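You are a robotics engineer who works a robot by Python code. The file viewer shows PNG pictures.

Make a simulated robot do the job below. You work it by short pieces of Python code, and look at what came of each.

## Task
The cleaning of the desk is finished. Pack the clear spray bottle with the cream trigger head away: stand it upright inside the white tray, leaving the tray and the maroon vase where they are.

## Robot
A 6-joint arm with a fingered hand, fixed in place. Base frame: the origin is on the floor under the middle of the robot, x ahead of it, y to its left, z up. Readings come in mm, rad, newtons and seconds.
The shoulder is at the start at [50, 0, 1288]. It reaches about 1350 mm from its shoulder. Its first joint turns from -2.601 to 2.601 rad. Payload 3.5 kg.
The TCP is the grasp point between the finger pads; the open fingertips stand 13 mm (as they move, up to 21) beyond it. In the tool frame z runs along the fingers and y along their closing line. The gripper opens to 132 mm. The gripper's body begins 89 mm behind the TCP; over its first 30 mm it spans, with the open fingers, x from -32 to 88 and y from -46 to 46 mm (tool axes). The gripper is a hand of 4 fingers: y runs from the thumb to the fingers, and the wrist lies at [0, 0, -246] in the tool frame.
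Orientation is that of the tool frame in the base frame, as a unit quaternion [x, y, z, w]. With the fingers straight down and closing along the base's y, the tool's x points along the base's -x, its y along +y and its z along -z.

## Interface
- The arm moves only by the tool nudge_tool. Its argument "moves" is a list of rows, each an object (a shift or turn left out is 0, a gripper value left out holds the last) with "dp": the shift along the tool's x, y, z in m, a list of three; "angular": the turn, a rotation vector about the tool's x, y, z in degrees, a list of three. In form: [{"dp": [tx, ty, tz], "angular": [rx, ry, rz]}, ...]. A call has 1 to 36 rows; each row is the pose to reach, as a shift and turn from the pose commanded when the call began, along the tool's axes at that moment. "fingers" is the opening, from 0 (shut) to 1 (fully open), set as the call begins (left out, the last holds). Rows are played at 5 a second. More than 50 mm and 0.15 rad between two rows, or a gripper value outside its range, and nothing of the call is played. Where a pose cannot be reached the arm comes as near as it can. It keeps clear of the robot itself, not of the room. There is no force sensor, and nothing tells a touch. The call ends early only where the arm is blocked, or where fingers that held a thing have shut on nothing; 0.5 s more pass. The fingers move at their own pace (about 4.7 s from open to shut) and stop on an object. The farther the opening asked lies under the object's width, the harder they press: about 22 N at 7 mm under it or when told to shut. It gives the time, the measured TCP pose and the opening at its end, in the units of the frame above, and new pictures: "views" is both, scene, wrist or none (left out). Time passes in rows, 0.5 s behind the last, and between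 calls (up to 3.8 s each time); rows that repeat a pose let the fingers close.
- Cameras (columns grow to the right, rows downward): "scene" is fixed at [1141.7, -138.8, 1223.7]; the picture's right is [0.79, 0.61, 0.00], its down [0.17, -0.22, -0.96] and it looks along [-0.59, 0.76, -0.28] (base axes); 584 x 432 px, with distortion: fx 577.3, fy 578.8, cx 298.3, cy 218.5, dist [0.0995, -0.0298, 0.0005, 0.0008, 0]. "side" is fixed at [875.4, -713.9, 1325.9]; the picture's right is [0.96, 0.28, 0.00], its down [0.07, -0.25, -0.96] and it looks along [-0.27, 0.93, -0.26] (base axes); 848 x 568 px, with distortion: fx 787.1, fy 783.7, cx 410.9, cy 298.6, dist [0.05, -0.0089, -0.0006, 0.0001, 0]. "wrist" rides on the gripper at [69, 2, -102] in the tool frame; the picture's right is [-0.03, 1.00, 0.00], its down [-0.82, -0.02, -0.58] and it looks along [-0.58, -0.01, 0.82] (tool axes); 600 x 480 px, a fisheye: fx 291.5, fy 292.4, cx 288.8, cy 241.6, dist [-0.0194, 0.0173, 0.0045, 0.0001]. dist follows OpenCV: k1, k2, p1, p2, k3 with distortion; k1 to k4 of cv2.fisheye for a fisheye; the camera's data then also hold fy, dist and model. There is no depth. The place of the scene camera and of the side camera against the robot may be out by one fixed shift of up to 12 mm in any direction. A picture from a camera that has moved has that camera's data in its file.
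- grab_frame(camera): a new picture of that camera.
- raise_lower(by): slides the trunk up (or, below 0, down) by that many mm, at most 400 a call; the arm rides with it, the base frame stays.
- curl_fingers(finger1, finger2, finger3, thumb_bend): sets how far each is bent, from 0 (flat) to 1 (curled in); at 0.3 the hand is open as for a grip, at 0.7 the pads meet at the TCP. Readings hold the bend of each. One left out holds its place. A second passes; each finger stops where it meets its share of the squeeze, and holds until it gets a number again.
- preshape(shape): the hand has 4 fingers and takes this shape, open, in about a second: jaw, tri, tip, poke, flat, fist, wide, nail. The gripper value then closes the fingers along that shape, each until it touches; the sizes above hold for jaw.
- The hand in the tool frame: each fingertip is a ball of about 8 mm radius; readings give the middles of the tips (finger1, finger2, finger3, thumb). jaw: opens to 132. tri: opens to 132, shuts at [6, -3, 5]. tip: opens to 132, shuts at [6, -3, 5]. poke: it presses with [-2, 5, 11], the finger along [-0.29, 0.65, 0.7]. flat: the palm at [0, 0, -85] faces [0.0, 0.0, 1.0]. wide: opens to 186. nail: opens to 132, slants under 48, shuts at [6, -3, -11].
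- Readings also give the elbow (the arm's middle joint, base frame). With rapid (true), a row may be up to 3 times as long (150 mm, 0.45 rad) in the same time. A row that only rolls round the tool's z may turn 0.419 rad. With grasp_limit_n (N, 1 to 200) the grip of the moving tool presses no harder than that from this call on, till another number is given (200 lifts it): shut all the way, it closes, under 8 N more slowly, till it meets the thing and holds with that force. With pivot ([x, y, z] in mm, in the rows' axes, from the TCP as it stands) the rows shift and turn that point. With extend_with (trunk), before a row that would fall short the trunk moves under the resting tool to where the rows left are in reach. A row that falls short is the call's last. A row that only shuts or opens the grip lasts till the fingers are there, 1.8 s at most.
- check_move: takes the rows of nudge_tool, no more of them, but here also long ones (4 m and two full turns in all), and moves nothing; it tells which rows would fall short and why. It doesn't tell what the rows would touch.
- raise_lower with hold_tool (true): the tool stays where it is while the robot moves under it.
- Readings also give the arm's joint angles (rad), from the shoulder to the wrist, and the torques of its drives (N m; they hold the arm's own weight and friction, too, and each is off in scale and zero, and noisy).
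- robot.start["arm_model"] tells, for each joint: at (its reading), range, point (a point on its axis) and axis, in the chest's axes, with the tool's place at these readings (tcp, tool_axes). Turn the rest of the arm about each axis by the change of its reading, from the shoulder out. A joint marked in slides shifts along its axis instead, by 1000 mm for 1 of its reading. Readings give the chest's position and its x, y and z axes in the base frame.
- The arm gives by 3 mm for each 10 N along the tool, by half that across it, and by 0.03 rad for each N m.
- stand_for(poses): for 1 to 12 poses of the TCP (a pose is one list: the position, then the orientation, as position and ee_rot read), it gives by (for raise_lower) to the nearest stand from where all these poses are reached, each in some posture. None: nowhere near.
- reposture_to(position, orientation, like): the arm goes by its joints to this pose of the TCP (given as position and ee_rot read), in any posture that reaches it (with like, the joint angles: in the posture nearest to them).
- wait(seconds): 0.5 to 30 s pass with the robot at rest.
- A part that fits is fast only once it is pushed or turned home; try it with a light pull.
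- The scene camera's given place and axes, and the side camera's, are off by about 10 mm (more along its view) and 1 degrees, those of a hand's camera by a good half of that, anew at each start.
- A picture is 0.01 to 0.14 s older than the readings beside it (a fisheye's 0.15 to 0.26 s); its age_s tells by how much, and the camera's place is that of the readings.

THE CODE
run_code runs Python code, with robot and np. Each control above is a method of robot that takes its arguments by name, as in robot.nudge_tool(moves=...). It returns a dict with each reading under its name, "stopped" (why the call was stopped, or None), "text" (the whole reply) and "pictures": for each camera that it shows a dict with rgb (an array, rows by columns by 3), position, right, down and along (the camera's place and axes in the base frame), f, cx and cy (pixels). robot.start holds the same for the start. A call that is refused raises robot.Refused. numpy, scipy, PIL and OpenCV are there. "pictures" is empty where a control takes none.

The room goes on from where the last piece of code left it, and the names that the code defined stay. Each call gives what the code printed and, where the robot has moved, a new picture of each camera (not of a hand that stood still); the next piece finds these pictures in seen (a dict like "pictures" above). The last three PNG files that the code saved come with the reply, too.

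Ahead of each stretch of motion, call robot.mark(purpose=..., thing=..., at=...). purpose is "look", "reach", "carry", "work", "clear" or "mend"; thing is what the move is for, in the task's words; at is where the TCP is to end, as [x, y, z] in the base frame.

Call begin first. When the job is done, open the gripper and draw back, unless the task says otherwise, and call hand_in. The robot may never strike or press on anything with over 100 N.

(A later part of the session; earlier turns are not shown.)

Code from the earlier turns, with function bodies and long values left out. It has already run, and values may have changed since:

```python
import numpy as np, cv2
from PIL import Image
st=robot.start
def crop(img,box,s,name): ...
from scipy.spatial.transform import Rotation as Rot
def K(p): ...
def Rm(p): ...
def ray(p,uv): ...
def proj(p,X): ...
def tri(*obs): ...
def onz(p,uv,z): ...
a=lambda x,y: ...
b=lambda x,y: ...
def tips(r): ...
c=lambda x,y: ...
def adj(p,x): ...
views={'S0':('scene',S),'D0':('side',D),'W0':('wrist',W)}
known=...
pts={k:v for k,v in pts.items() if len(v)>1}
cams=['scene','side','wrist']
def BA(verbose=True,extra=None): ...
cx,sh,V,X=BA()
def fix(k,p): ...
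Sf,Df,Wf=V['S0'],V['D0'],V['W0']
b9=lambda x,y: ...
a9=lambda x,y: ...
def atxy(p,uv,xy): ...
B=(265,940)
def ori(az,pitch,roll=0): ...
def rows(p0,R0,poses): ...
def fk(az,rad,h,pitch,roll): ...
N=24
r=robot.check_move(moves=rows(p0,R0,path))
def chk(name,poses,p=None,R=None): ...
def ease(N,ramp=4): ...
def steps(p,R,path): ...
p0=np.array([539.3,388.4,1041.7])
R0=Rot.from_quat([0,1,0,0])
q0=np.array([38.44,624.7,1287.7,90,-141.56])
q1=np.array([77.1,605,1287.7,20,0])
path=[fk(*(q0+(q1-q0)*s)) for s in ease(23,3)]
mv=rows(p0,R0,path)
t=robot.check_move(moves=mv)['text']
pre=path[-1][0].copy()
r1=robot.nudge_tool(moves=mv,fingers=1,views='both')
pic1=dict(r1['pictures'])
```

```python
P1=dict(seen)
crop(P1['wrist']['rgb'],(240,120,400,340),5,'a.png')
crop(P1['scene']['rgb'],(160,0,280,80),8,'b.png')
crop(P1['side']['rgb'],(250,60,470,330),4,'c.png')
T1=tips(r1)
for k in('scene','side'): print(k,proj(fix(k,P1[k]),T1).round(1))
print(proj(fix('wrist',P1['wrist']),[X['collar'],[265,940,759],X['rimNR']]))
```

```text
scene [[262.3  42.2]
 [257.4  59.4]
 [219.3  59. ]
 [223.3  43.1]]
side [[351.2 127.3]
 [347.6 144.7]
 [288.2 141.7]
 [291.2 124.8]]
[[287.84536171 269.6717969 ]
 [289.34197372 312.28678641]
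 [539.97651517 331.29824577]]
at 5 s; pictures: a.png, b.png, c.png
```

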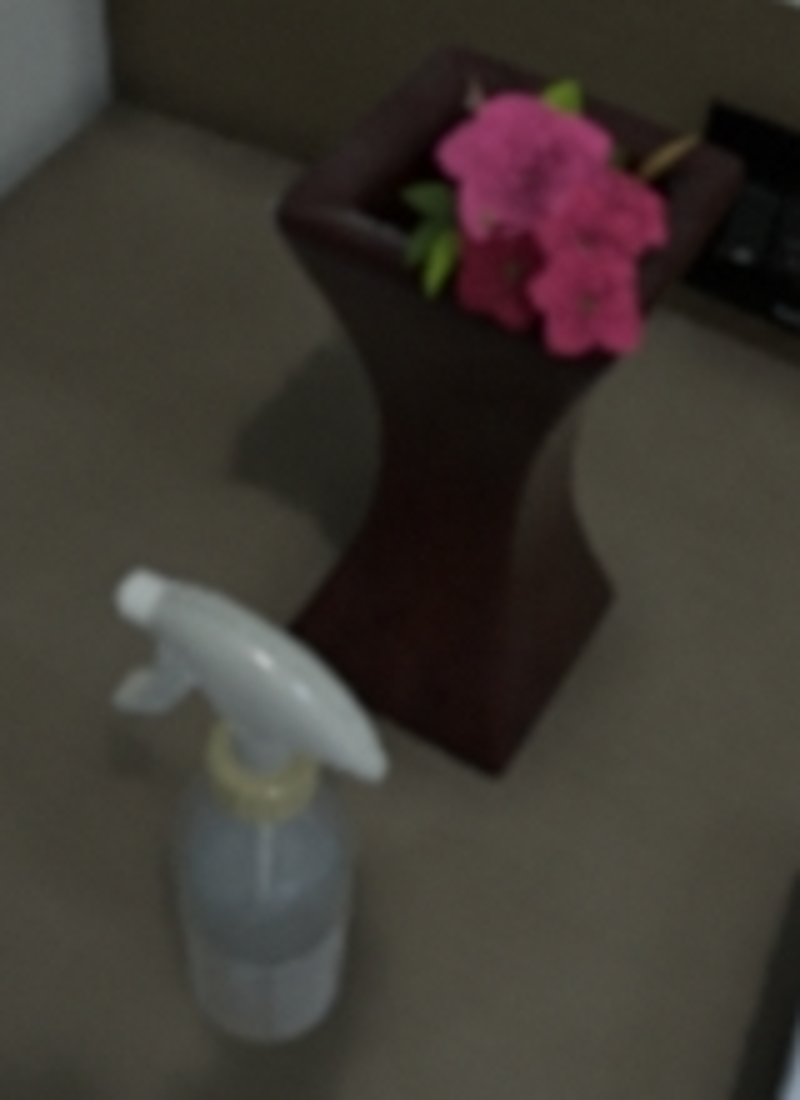

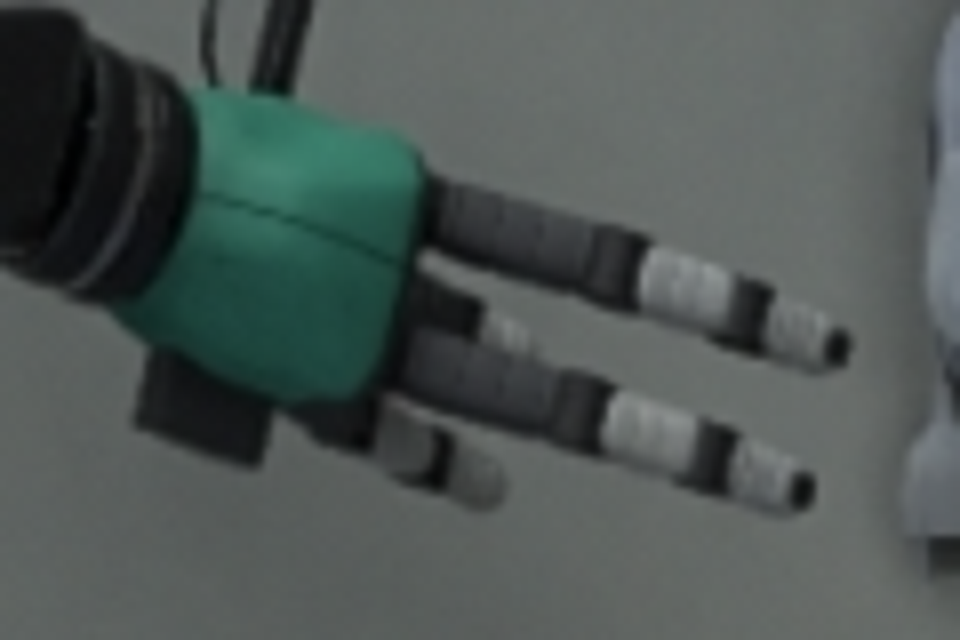

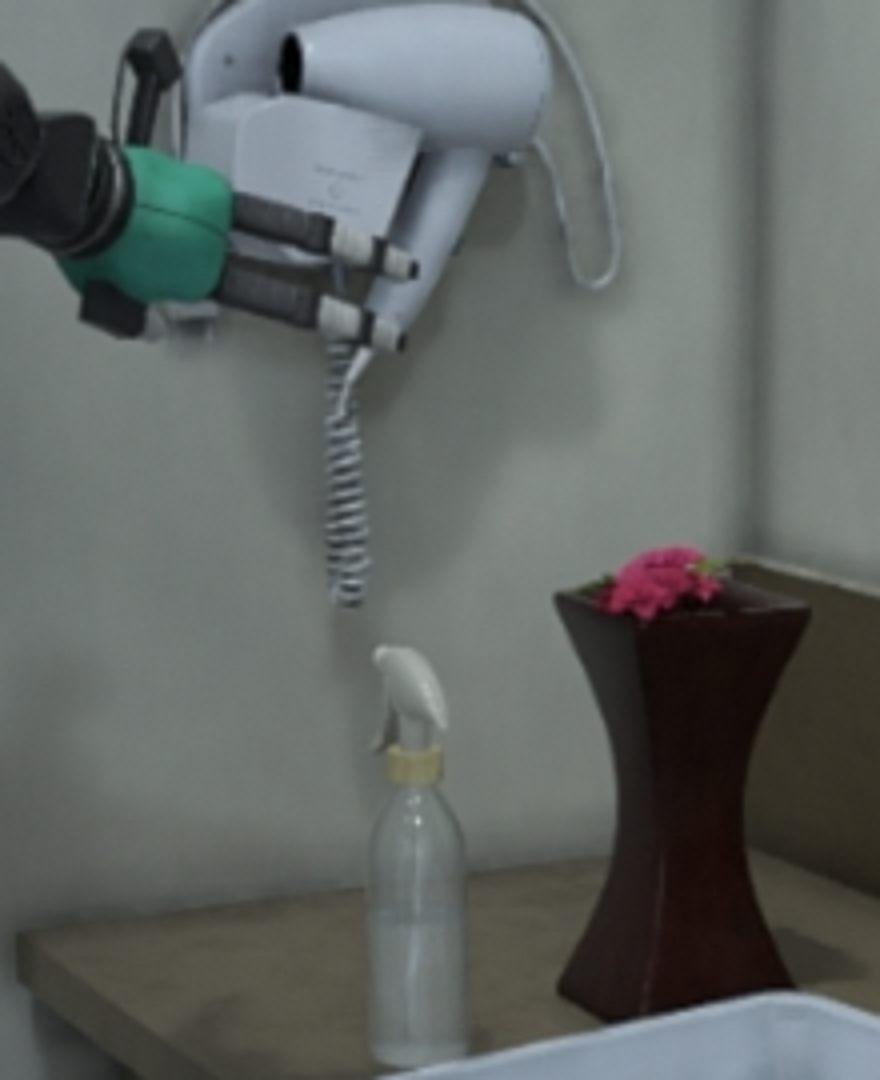

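```python
views.update({'S1':('scene',P1['scene']),'D1':('side',P1['side']),'W1':('wrist',P1['wrist'])})
w5=lambda x,y:(240+x/5-.4,120+y/5-.4)
s8=lambda x,y:(160+x/8-.44,y/8-.44)
d4=lambda x,y:(250+x/4-.375,60+y/4-.375)
known+=[('S1',T1[0],s8(823,345)),('S1',T1[1],s8(786,487)),('S1',T1[2],s8(480,483)),('D1',T1[0],d4(405,267)),('D1',T1[1],d4(392,338))]
pts['collar'].append(('W1',w5(263,770)))
pts['liquid'].append(('W1',w5(265,885)))
pts['rimNR'].append(('W1',(545,332)))
pts['desk2'].append(('W1',(549,378))) if False else None
pts['vaseTL']=[('S0',a(452,117)),('D1',d4(555,596)),('W1',w5(276,212))]
pts['vaseTR']=[('S0',a(670,137)),('D1',d4(811,608)),('W1',w5(745,160))]
pts['backcorner']=[('S0',a(757,374)),('W1',w5(114,95))]
pts['backtop']=[('S0',a(768,106)),('W1',(257.5,80))]
pts['headtail']=[('S0',a9(235,252)),('D0',b9(280,245)),('W1',w5(378,775))]
cx,sh,V,X=BA()
d=np.linalg.norm(X['collar'][:2]-np.array(r1['position'][:2]));print(d)
assert d>90
r2=robot.raise_lower(by=-341);print(r2['text'])
```

```text
cost 23.682373034050745 [ -1.7   0.5 -11.3]
scene [ 1.9 10.   2.5] [-0.37  0.17 -0.42]
side [-4.   0.1  5.1] [ 0.33 -0.3   0.3 ]
wrist [ 3.5  1.5 -2. ] [ 0.29 -0.11  0.35]
collar [268.4 933.4 935.1] [1.5 2.  2.2] [[-0.3, 0.1], [-0.2, 0.3], [0.1, -0.6]]
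liquid [268.4 933.8 847.2] [1.6 2.1 2.5] [[0.0, 0.3], [0.1, -0.6], [0.0, 0.5]]
rimFL [338.6 674.4 828.3] [5.5 7.8 2.4] [[-0.2, -0.5], [0.3, 0.1]]
rimFR [499.3 896.3 828.9] [3.  7.  2.8] [[0.5, 0.4], [1.0, 0.3], [-0.1, -1.4]]
rimNR [764.9 699.4 828.8] [3.1 4.3 2.5] [[0.0, 0.4], [0.7, -0.3], [-1.3, 0.6]]
rimNL [602.5 477.9 827.3] [2.  2.5 2.4] [[0.5, -0.7], [-0.0, -1.5], [-0.8, -0.1]]
desk1 [569.  464.5 759.8] [1.8 2.2 2.3] [[-2.0, 0.2], [-1.0, 0.6], [1.6, 2.9]]
desk2 [761.3 657.8 759.8] [2.2 4.9 2.4] [[0.1, 0.3], [-0.1, -0.3]]
desk3 [ -78.9 1120.3  759.8] [6.1 8.4 2.4] [[0.1, 0.1], [-0.1, 0.0]]
clothFR [519.  809.6 780.2] [1.7 4.7 2.9] [[-0.4, -0.1], [0.3, 0.5], [0.3, 0.2]]
clothNR [615.5 719.8 777.5] [1.5 3.5 2.5] [[-0.1, 0.5], [-0.2, -0.2], [0.2, 0.2]]
clothFL [429.7 713.8 777.2] [2.2 4.2 3.5] [[-0.4, 0.3], [0.2, 0.2]]
clothFL2 [424.  703.2 772.7] [2.3 4.3 3.8] [[1.2, -0.7], [-0.7, -0.6]]
clothNL [526.2 617.2 775.1] [1.7 3.1 3.1] [[1.5, -0.9], [-0.9, -0.8]]
floorFR [505.8 861.7 771.4] [1.9 5.4 3.1] [[0.0, -0.1], [0.3, -0.1], [-0.1, -0.3]]
vaseTL [ 307.3 1075.5 1013.6] [1.6 3.2 2.2] [[0.1, 0.1], [0.3, -0.4], [-0.2, 0.2]]
vaseTR [ 466.4 1069.2 1014.9] [1.8 2.8 2.1] [[-0.1, -0.4], [0.7, -0.1], [-0.4, 0.4]]
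backcorner [ 308.8 1506.4  763.2] [3.9 8.4 5.1] [[-0.0, 0.0], [0.0, -0.0]]
backtop [ 310.  1498.   975.1] [3.3 8.2 3.9] [[-0.4, 0.6], [0.2, -0.6]]
headtail [294.1 909.  963.3] [1.4 1.9 2.1] [[-0.1, 0.2], [-0.2, -0.0], [0.1, -0.1]]
[('S0', [0.1, 0.2]), ('S0', [-0.5, 0.0]), ('S0', [0.2, 0.2]), ('S0', [0.4, 0.5]), ('D0', [-0.3, -0.6]), ('D0', [-0.3, -0.1]), ('D0', [0.5, 0.3]), ('W0', [1.9, 0.2]), ('W0', [0.8, -1.3]), ('W0', [-0.4, -0.5]), ('W0', [-0.6, 1.1]), ('S1', [0.1, -0.0]), ('S1', [-0.2, -0.6]), ('S1', [0.1, -0.5]), ('D1', [0.1, 0.5]), ('D1', [-0.3, 0.2])]
122.54939687130613
t: 9.3
position: [237.1, 814.9, 861.8]
ee_rot: [0.641, 0.51, 0.449, -0.357]
grip_width: 132.0
shape: jaw
bend: [0.3, 0.3, 0.3, 0.3]
fingertips: [[18.4, 74.5, 5.5], [-17.6, 73.8, 4.6], [-18.0, -73.9, 4.9], [18.1, -74.0, 5.1]]
joint angles: [-1.346, 0.0, 0.065, 0.061, -0.003, -0.351, 1.573]
joint torques: [-0.01, -0.14, -0.28, -0.2, 0.03, 0.92, 0.01]
elbow: [163.8, 491.5, 946.6]
trunk travel left (down, up): [-612.0, 358.0]
chest position: [0.1, -0.1, 947.5]
chest axes: [[1.0, 0.0, 0.0], [0.0, 1.0, 0.0], [0.0, 0.0, 1.0]]
at 9 s; pictures: scene, wrist, side
```

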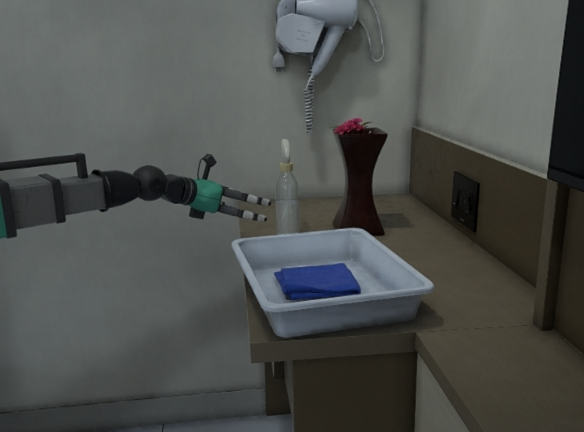

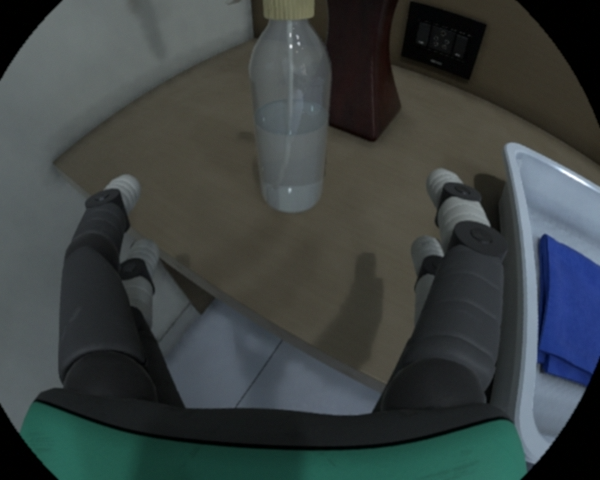

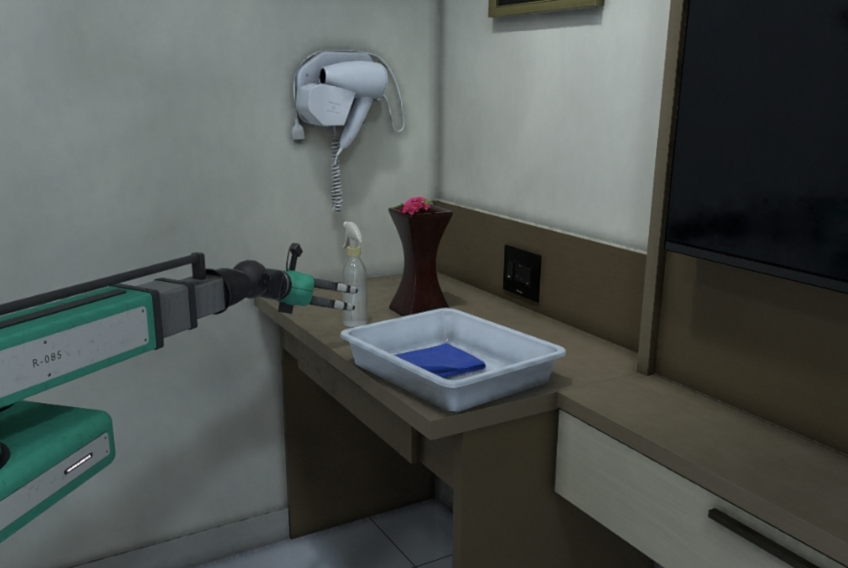

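```python
P2=dict(seen);W2=fix('wrist',P2['wrist'])
from PIL import ImageDraw
def overlay(p,box,s,name,curves,dots=()):
    im=Image.fromarray(p['rgb']).crop(box);im=im.resize((im.width*s,im.height*s),Image.BICUBIC);dr=ImageDraw.Draw(im)
    f=lambda Xs:[((u-box[0]+.5)*s,(v-box[1]+.5)*s) for u,v in proj(p,Xs)]
    for cv in curves:
        for x,y in f(cv): dr.ellipse([x-1,y-1,x+1,y+1],fill=(255,60,0))
    if len(dots):
        for x,y in f(dots): dr.ellipse([x-3,y-3,x+3,y+3],fill=(0,255,0))
    im.save(name)
def circ(xy,z,r,n=36):
    t=np.linspace(0,2*np.pi,n,endpoint=False);return np.c_[xy[0]+r*np.cos(t),xy[1]+r*np.sin(t),np.full(n,z)]
B=X['liquid'][:2]
overlay(W2,(220,0,370,230),5,'a.png',[circ(B,764,27.5),circ(B,847,28),circ(B,880,28),circ(B,926,15.5)])
overlay(W2,(470,120,600,470),3,'b.png',[],[X[k] for k in('rimFL','rimFR','clothFL','clothFL2','clothFR','clothNL','floorFR')])
overlay(fix('scene',P2['scene']),(170,140,320,250),6,'c.png',[],tips(r2))
```

```text
at 9 s; pictures: a.png, b.png, c.png
```

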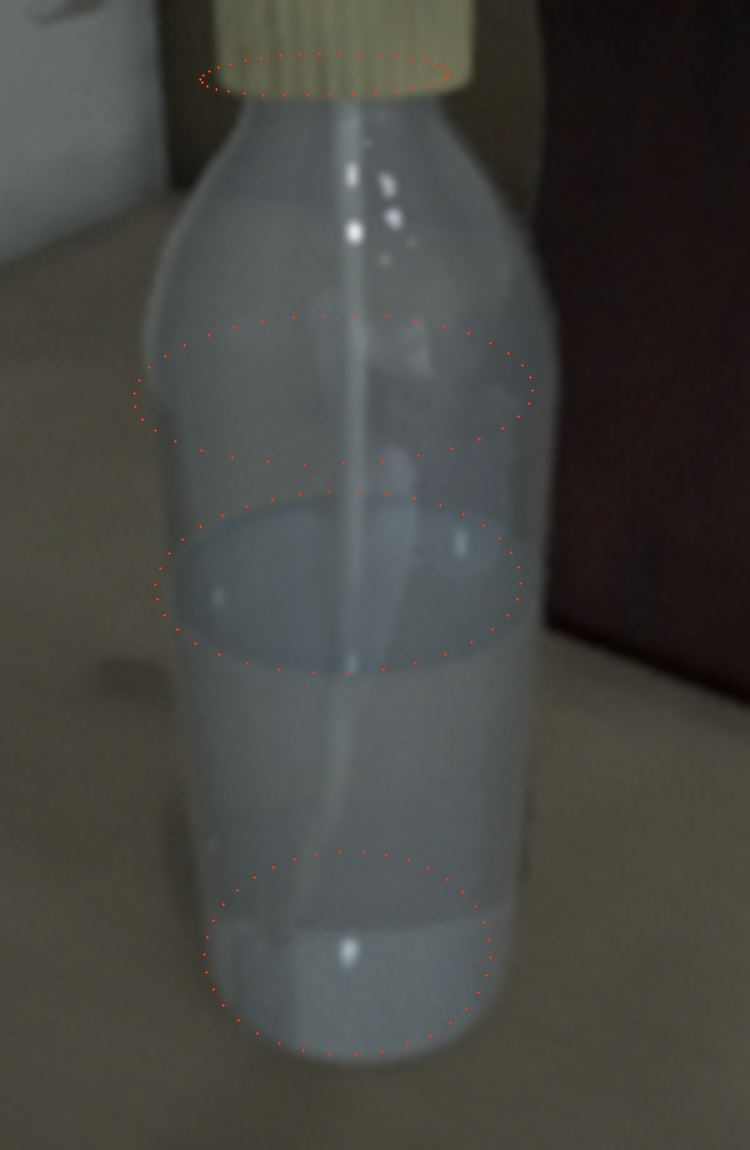

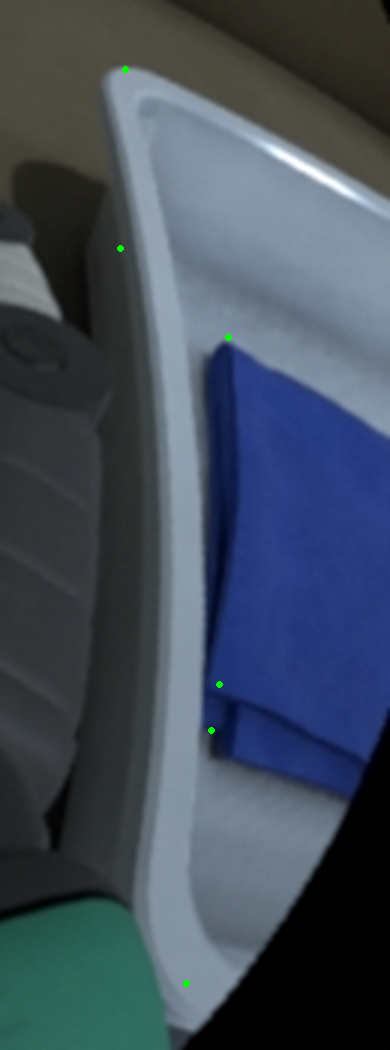

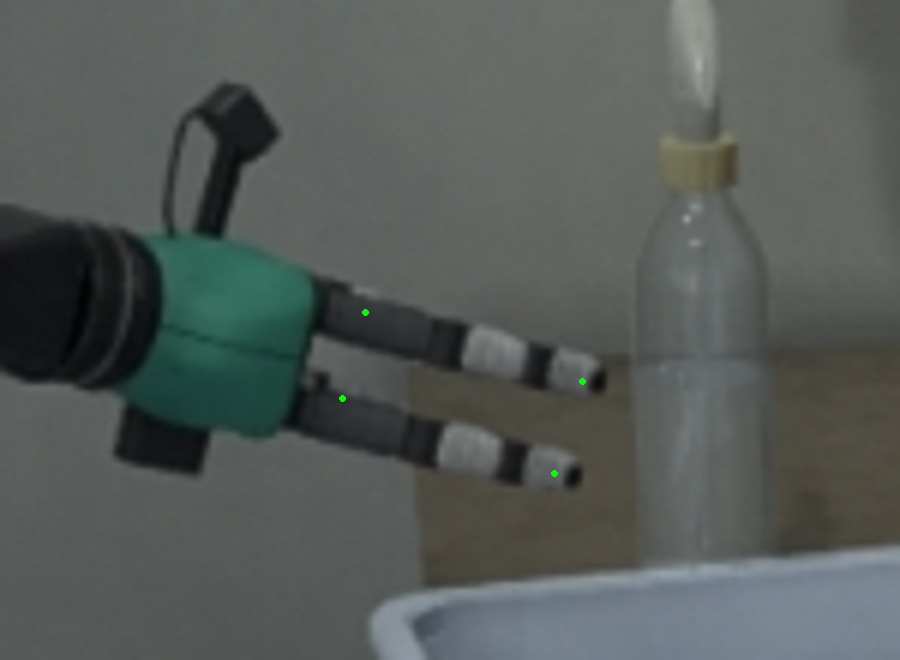

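```python
B=np.array([270.5,932.5])
qa=np.array([77.1,605,946.7,20,0]);qg=np.array([76.7,718,946.7,20,0])
pa,Ra=fk(*qa)
path=[fk(*(qa+(qg-qa)*s)) for s in ease(8,2)]
mv=rows(pa,Ra,path);print(steps(pa,Ra,path))
t=robot.check_move(moves=mv)['text'];print(t);assert t.startswith('every')
robot.mark(purpose='reach',thing='clear spray bottle',at=path[-1][0].round().tolist())
r3=robot.nudge_tool(moves=mv,fingers=0.68);print(r3['text'])
assert r3['stopped'] is None and np.linalg.norm(np.array(r3['position'])-path[-1][0])<5
r4=robot.nudge_tool(moves=[{'dp':[0,0,0]}],fingers=0,grasp_limit_n=16);print(r4['text'])
```

```text
(np.float64(18.863788226493444), 0.0011635528346630594)
every row is in reach
fingertips at the last pose, as now bent (base frame): [[343.0, 917.0, 877.0], [340.0, 905.0, 843.0], [196.0, 939.0, 843.0], [199.0, 951.0, 877.0]]
t: 11.2
position: [268.6, 924.9, 861.8]
ee_rot: [0.642, 0.512, 0.447, -0.356]
grip_width: 89.4
shape: jaw
bend: [0.43, 0.43, 0.43, 0.44]
fingertips: [[17.4, 52.4, 5.7], [-17.8, 51.8, 5.7], [-18.2, -51.6, 6.1], [19.0, -53.8, 6.2]]
joint angles: [-1.337, 0.0, 0.12, 0.119, 0.021, -0.354, 1.548]
joint torques: [-0.48, -0.06, -0.34, -0.22, -0.07, 1.02, 0.07]
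elbow: [193.6, 602.4, 945.8]
joints allow a turn about the tool's z of: [1.396, -4.538]
trunk travel left (down, up): [-612.0, 358.0]
chest position: [0.1, -0.0, 947.7]
chest axes: [[1.0, 0.0, 0.0], [0.0, 1.0, -0.0001], [0.0, 0.0001, 1.0]]
t: 13.6
position: [267.8, 923.2, 861.7]
ee_rot: [0.642, 0.511, 0.447, -0.356]
grip_width: 51.5
shape: jaw
bend: [0.55, 0.56, 0.55, 0.53]
fingertips: [[18.8, 32.5, 5.4], [-17.9, 31.2, 4.7], [-17.6, -33.0, 4.9], [19.4, -34.3, 4.1]]
joint angles: [-1.337, 0.0, 0.12, 0.117, 0.019, -0.354, 1.55]
joint torques: [0.54, -0.05, -0.03, 0.08, -0.12, 0.8, 0.0]
elbow: [193.6, 602.4, 945.8]
joints allow a turn about the tool's z of: [1.396, -4.538]
trunk travel left (down, up): [-612.0, 358.0]
chest position: [-0.0, -0.2, 947.7]
chest axes: [[1.0, 0.0, 0.0001], [0.0, 1.0, 0.0001], [-0.0001, -0.0001, 1.0]]
at 14 s; pictures: scene, wrist, side
```

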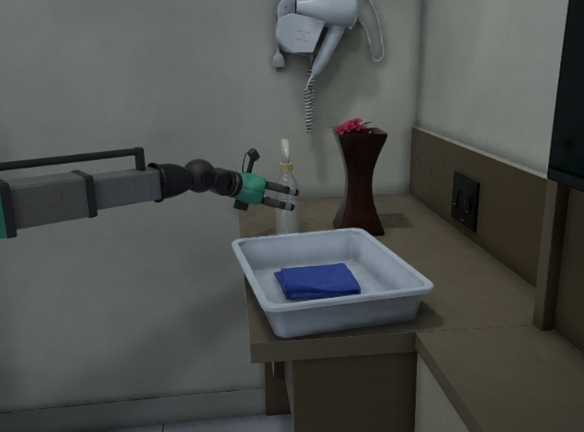

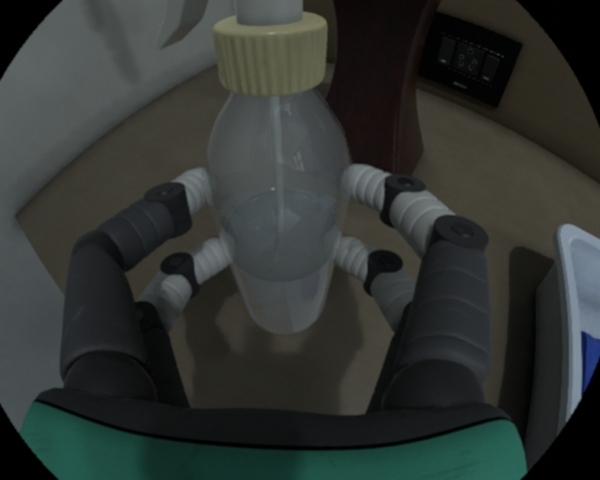

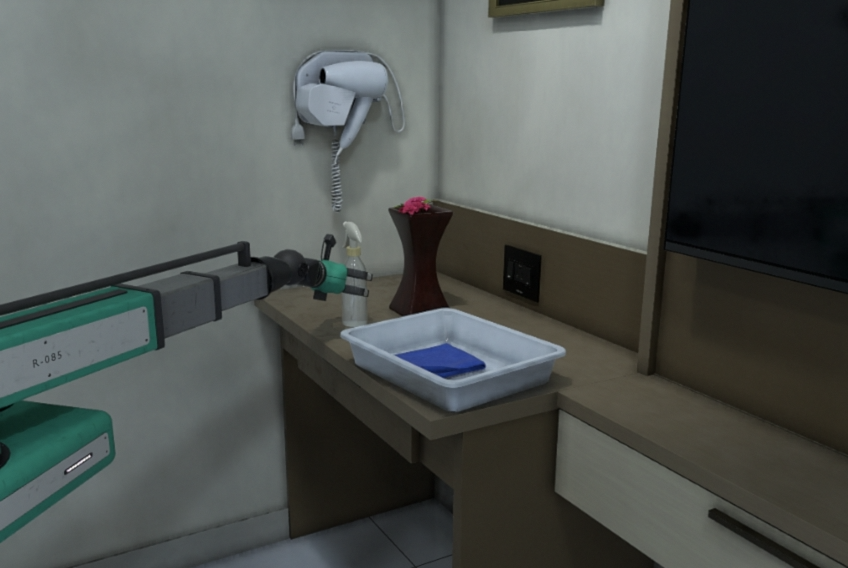

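```python
P4=dict(seen)
rim=np.array([X[k][:2] for k in('rimFL','rimFR','rimNR','rimNL')]);ctr=rim.mean(0)
u=(rim[2]+rim[3]-rim[0]-rim[1]);u/=np.linalg.norm(u);v=np.array([-u[1],u[0]])
for k in('rimFL','rimFR','rimNR','rimNL','clothNL','clothNR','clothFR','floorFR'): print(k,((X[k][:2]-ctr)@np.c_[u,v]).round())
goal=ctr+87*u-5*v;print(ctr,u,goal)
robot.mark(purpose='carry',thing='clear spray bottle',at=[round(goal[0]-6),round(goal[1]-7),865])
r5=robot.raise_lower(by=110);print(r5['text'])
P5={k:robot.grab_frame(camera=k)['pictures'][k] for k in cams}
def bottle(B,z0): return [circ(B,z0+3,27.5),circ(B,z0+87,28),circ(B,z0+120,28),circ(B,z0+166,15.8),circ(B,z0+184,15.8)]
overlay(fix('wrist',P4['wrist']),(170,0,400,350),3,'a.png',bottle(B,760))
overlay(fix('wrist',P5['wrist']),(170,0,400,350),3,'b.png',bottle(B,870))
overlay(fix('scene',P5['scene']),(220,80,340,220),7,'c.png',bottle(B,870))
```

```text
rimFL [-163. -137.]
rimFR [-167.  137.]
rimNR [164. 137.]
rimNL [ 166. -137.]
clothNL [ 21. -71.]
clothNR [32. 65.]
clothFR [-99.  79.]
floorFR [-141.  113.]
[551.31272032 686.98133061] [ 0.80276199 -0.59629958] [618.17151525 631.08945696]
t: 15.4
position: [267.5, 923.8, 971.2]
ee_rot: [0.644, 0.508, 0.45, -0.354]
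grip_width: 51.4
shape: jaw
bend: [0.55, 0.56, 0.55, 0.53]
fingertips: [[18.8, 32.5, 5.4], [-17.9, 31.2, 4.7], [-18.3, -31.8, 5.2], [19.4, -34.3, 4.1]]
joint angles: [-1.34, 0.0, 0.12, 0.119, -0.012, -0.353, 1.583]
joint torques: [-0.06, -0.08, -0.15, -0.06, 0.03, 1.72, -0.01]
elbow: [192.4, 601.1, 1058.8]
trunk travel left (down, up): [-722.0, 248.0]
chest position: [-1.2, 1.2, 1056.0]
chest axes: [[1.0, 0.0, -0.0001], [0.0, 1.0, -0.0002], [0.0001, 0.0002, 1.0]]
at 15 s; pictures: scene, wrist, side, a.png, b.png, c.png
```

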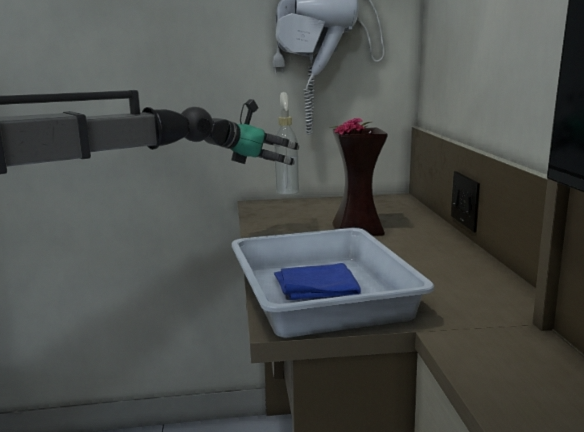

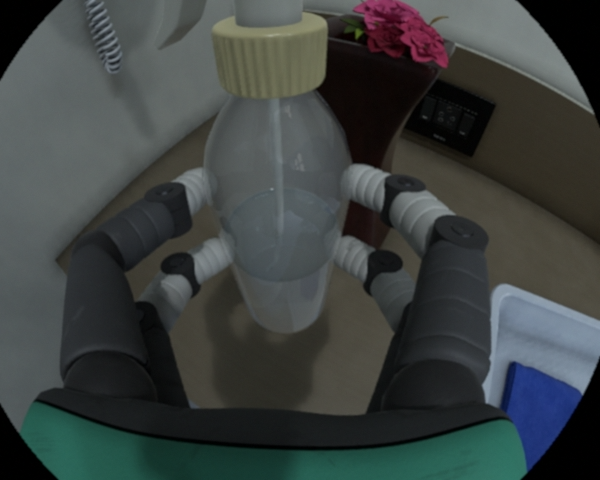

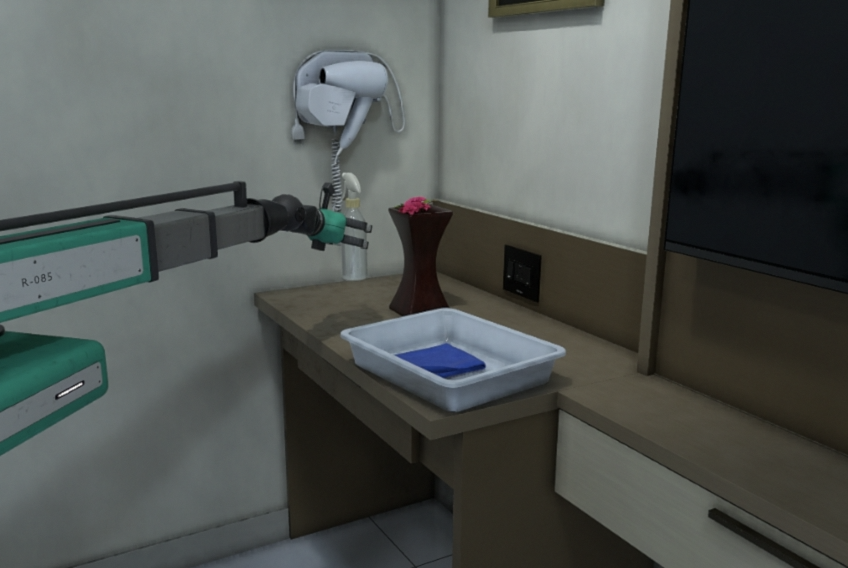

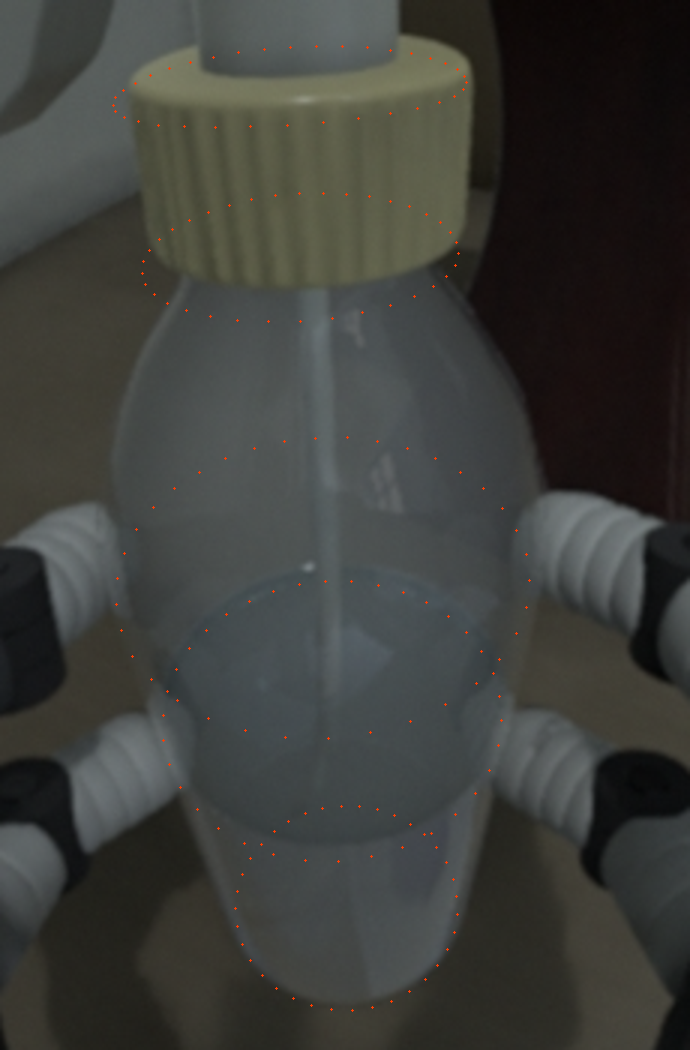

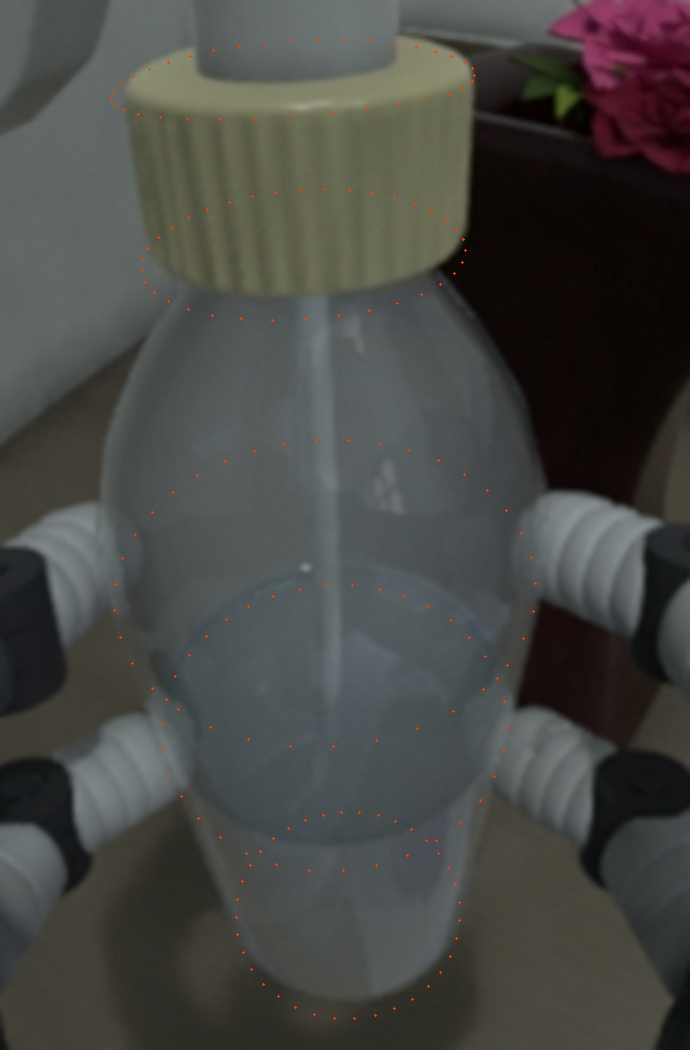

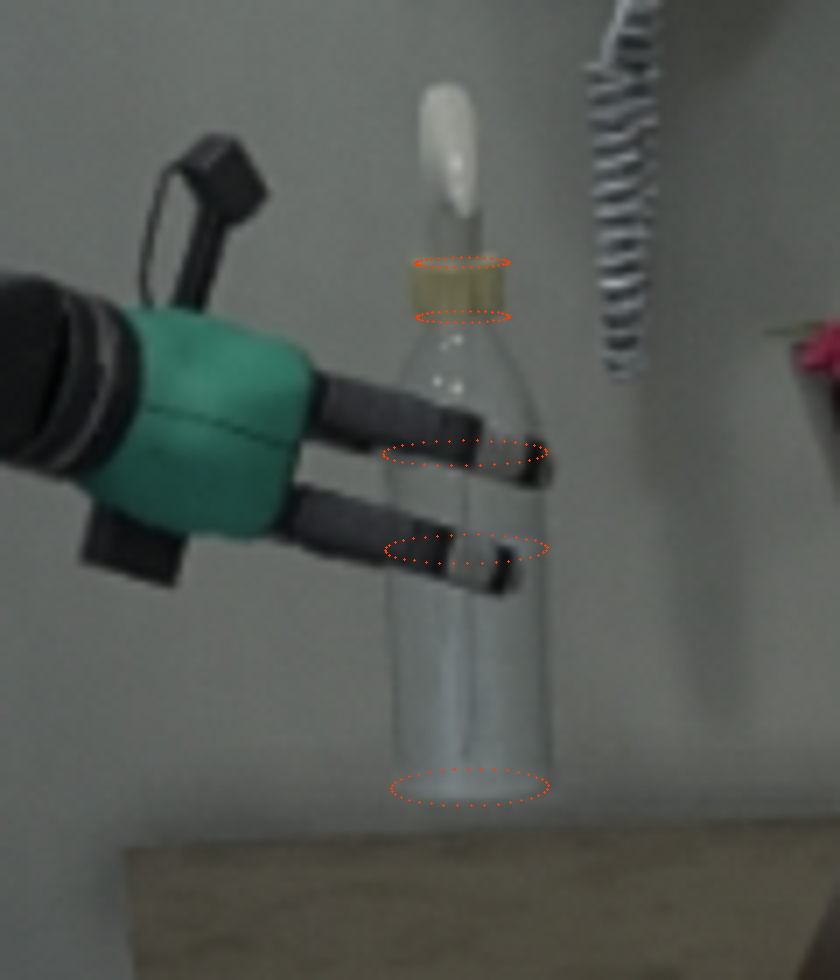

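```python
H=1056.7
def qfor(b,h): 
    d=np.array(b)-[50,0];return np.array([np.degrees(np.arctan2(d[1],d[0])),np.linalg.norm(d)-240.2,h,20,0])
print(qfor(B,H))
pa,Ra=fk(76.7,718,H,20,0)
path=[fk(*qfor(B+(goal-B)*s,H)) for s in ease(20,5)]
mv=rows(pa,Ra,path);print(steps(pa,Ra,path))
t=robot.check_move(moves=mv)['text'];print(t);assert t.startswith('every')
r6=robot.nudge_tool(moves=mv);print(r6['text'],path[-1][0])
```

```text
[  76.69613959  718.01526809 1056.7          20.            0.        ]
(np.float64(30.418559734382082), 0.03583868088701293)
every row is in reach
fingertips at the last pose, as now bent (base frame): [[644.0, 610.0, 988.0], [634.0, 603.0, 954.0], [587.0, 645.0, 954.0], [593.0, 656.0, 988.0]]
t: 19.6
position: [611.7, 625.9, 971.3]
ee_rot: [0.749, 0.334, 0.522, -0.235]
grip_width: 51.4
shape: jaw
bend: [0.55, 0.56, 0.55, 0.53]
fingertips: [[18.8, 32.5, 5.4], [-17.9, 31.2, 4.7], [-18.3, -31.8, 5.2], [17.5, -34.5, 4.6]]
joint angles: [-0.836, 0.0, 0.066, 0.063, 0.016, -0.353, 1.557]
joint torques: [-0.79, -0.07, 0.19, 0.31, -0.07, 1.58, 0.06]
elbow: [388.4, 377.7, 1054.9]
joints allow a turn about the tool's z of: [1.396, -4.538]
trunk travel left (down, up): [-722.0, 248.0]
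chest position: [-1.1, 1.1, 1056.0]
chest axes: [[1.0, 0.0, -0.0002], [0.0, 1.0, -0.0001], [0.0002, 0.0001, 1.0]] [612.12588452 624.37434768 972.56304474]
at 20 s; pictures: scene, wrist, side
```

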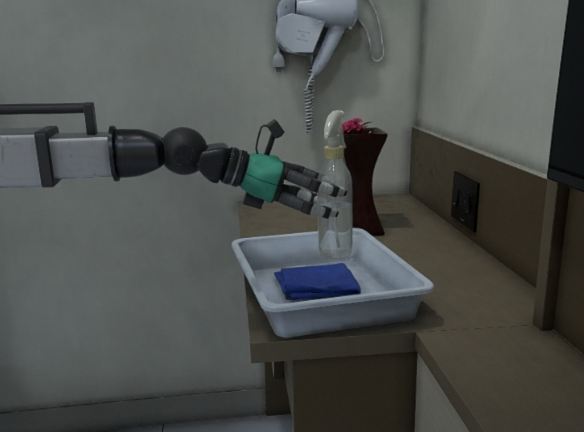

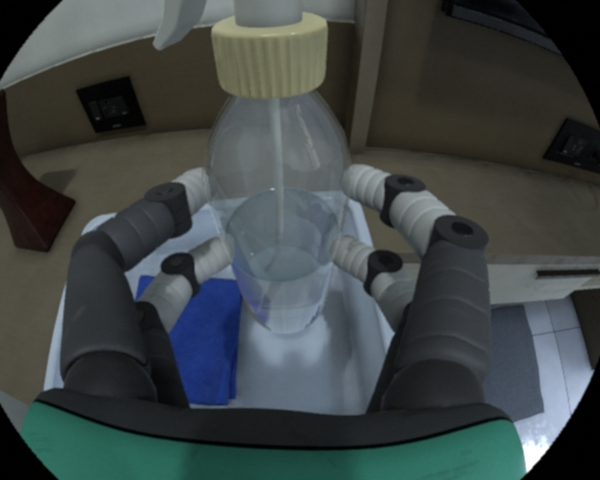

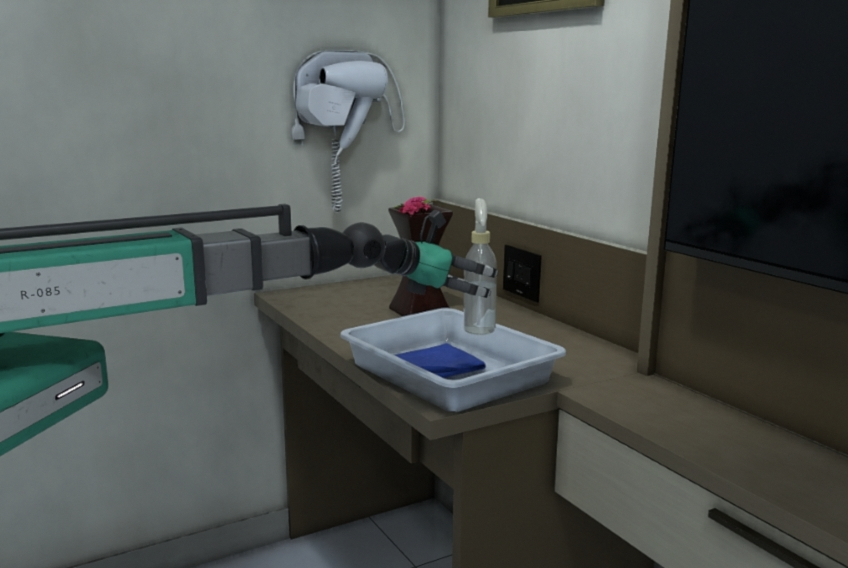

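```python
P6=dict(seen)
W6=fix('wrist',P6['wrist'])
overlay(W6,(150,180,450,420),4,'a.png',[circ(goal,763,28.5,60)],[X['clothNL'],X['clothNR'],X['rimNR']])
overlay(V['W0'],(340,40,600,270),4,'b.png',[circ(goal,763,28.5,60)]+[[np.r_[ctr+uu*u+vv*v,763] for vv in np.linspace(-110,110,30)] for uu in(130,)])
overlay(fix('scene',P6['scene']),(230,100,400,280),6,'c.png',bottle(goal,870))
for uv in[(237,398),(228,404),(240,280)]: print((onz(W6,uv,775)[:2]-ctr)@np.c_[u,v])
```

```text
[ 31.01531992 -65.75661174]
[ 21.547346   -71.79295748]
[38.73029864 67.40918381]
at 20 s; pictures: a.png, b.png, c.png
```

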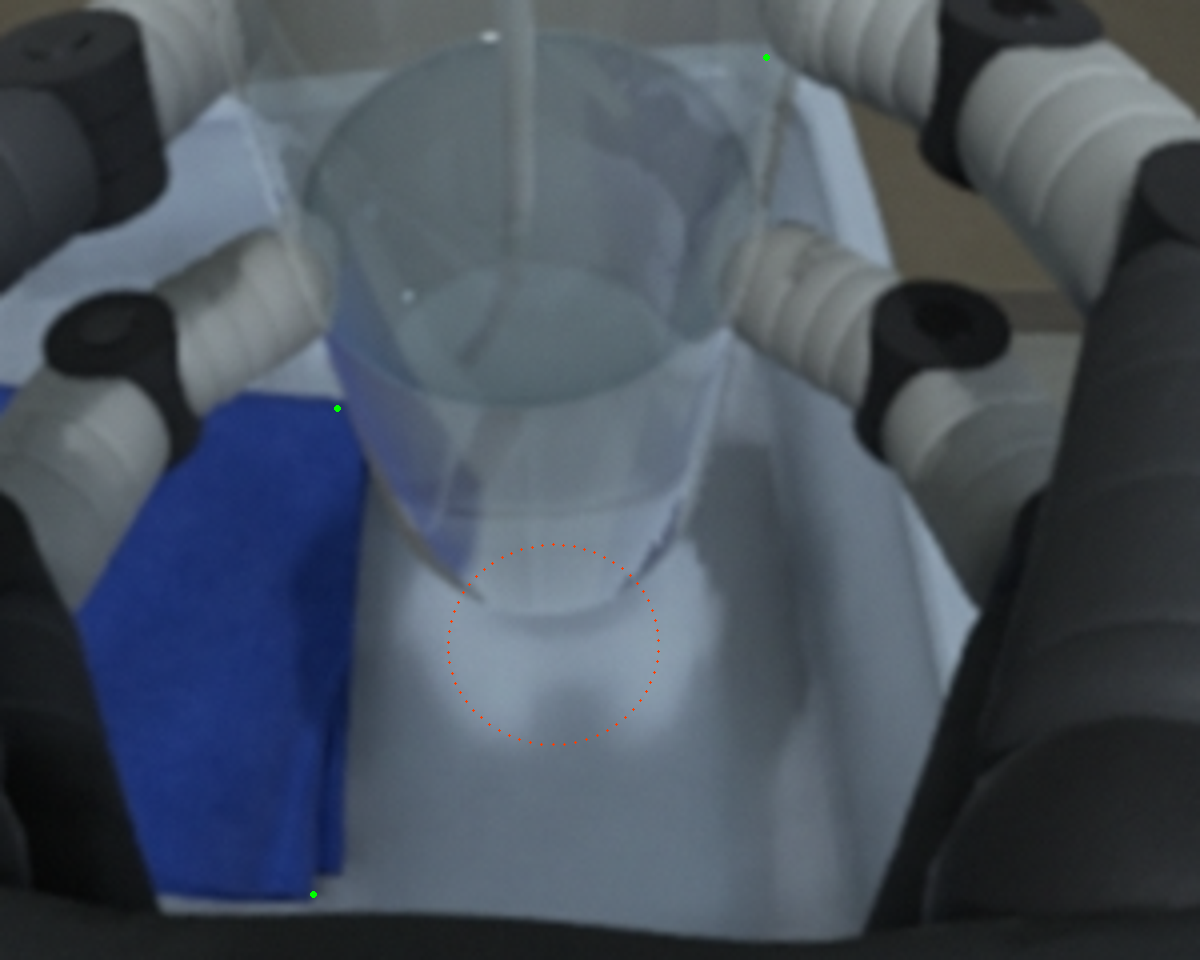

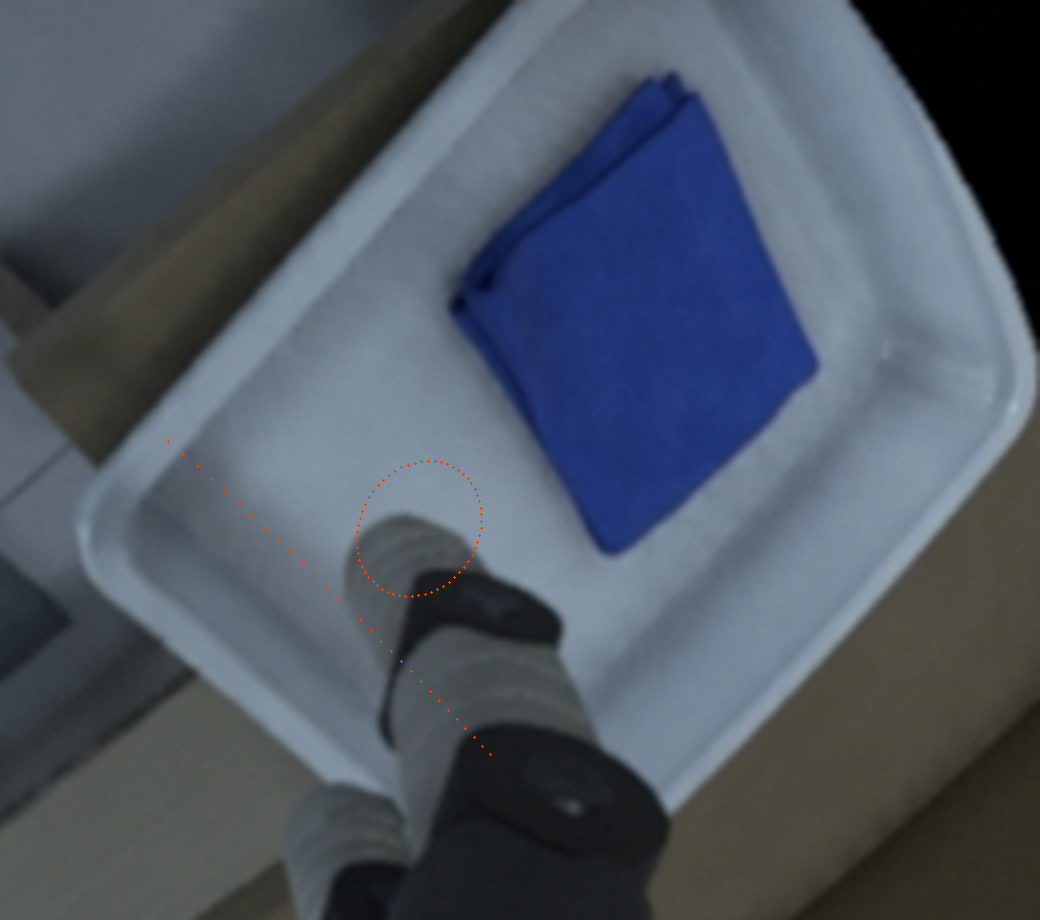

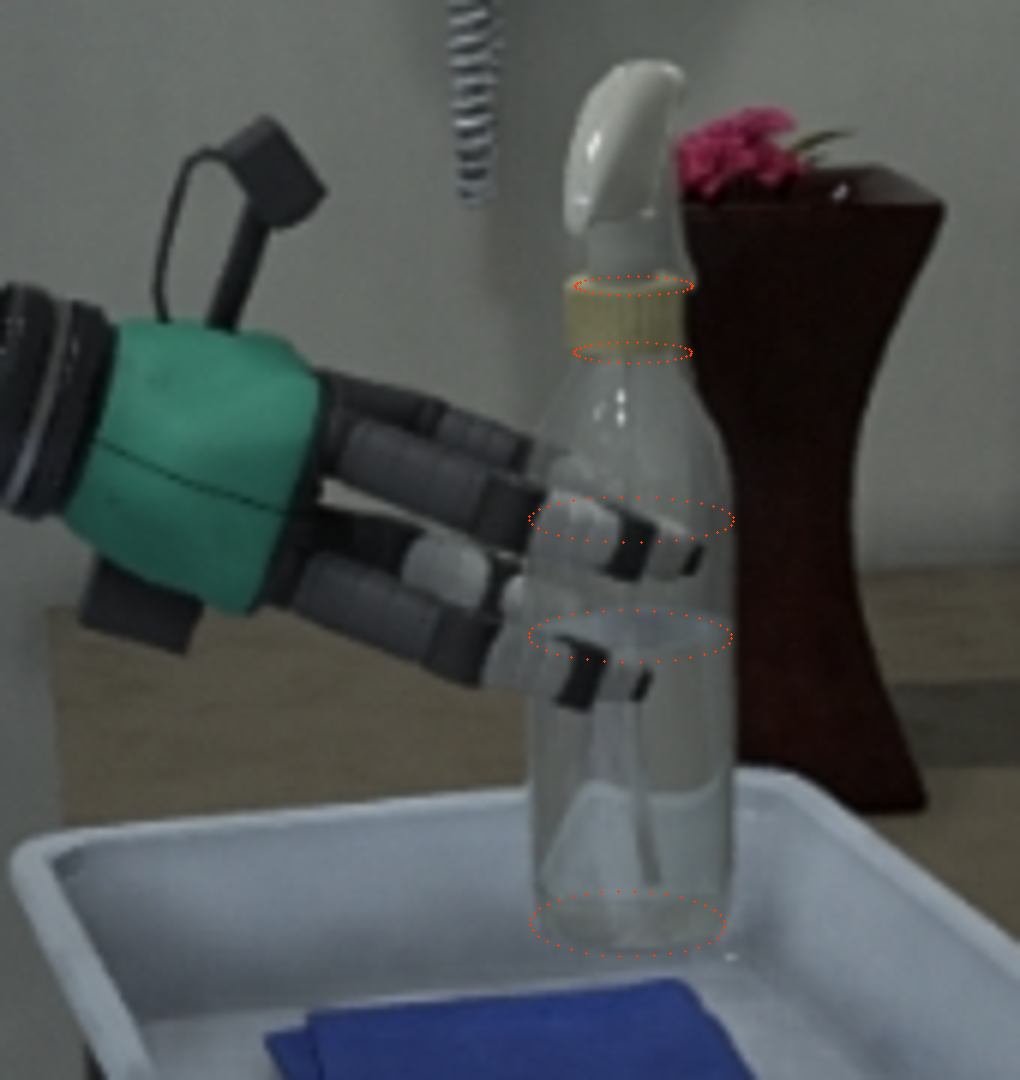

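```python
r7=robot.raise_lower(by=-106.5);print(r7['text'])
P7={k:robot.grab_frame(camera=k)['pictures'][k] for k in cams}
overlay(fix('scene',P7['scene']),(230,160,440,340),5,'c.png',bottle(goal,763.5))
Image.fromarray(np.hstack([P6['wrist']['rgb'][:360,170:400],P7['wrist']['rgb'][:360,170:400]])).resize((1380,1080),Image.BICUBIC).save('a.png')
```

```text
t: 21.4
position: [611.7, 624.4, 866.5]
ee_rot: [0.749, 0.334, 0.522, -0.234]
grip_width: 51.4
shape: jaw
bend: [0.55, 0.56, 0.55, 0.53]
fingertips: [[18.8, 32.5, 5.4], [-17.9, 31.2, 4.7], [-18.3, -31.8, 5.2], [17.5, -34.5, 4.6]]
joint angles: [-0.838, 0.0, 0.066, 0.063, 0.01, -0.351, 1.562]
joint torques: [-0.19, -0.07, 0.12, 0.16, 0.02, 1.56, 0.02]
elbow: [395.7, 380.6, 949.9]
trunk travel left (down, up): [-615.0, 355.0]
chest position: [0.3, 1.6, 950.9]
chest axes: [[1.0, 0.0, -0.0002], [0.0, 1.0, -0.0002], [0.0002, 0.0002, 1.0]]
at 21 s; pictures: scene, wrist, side, c.png, a.png
```

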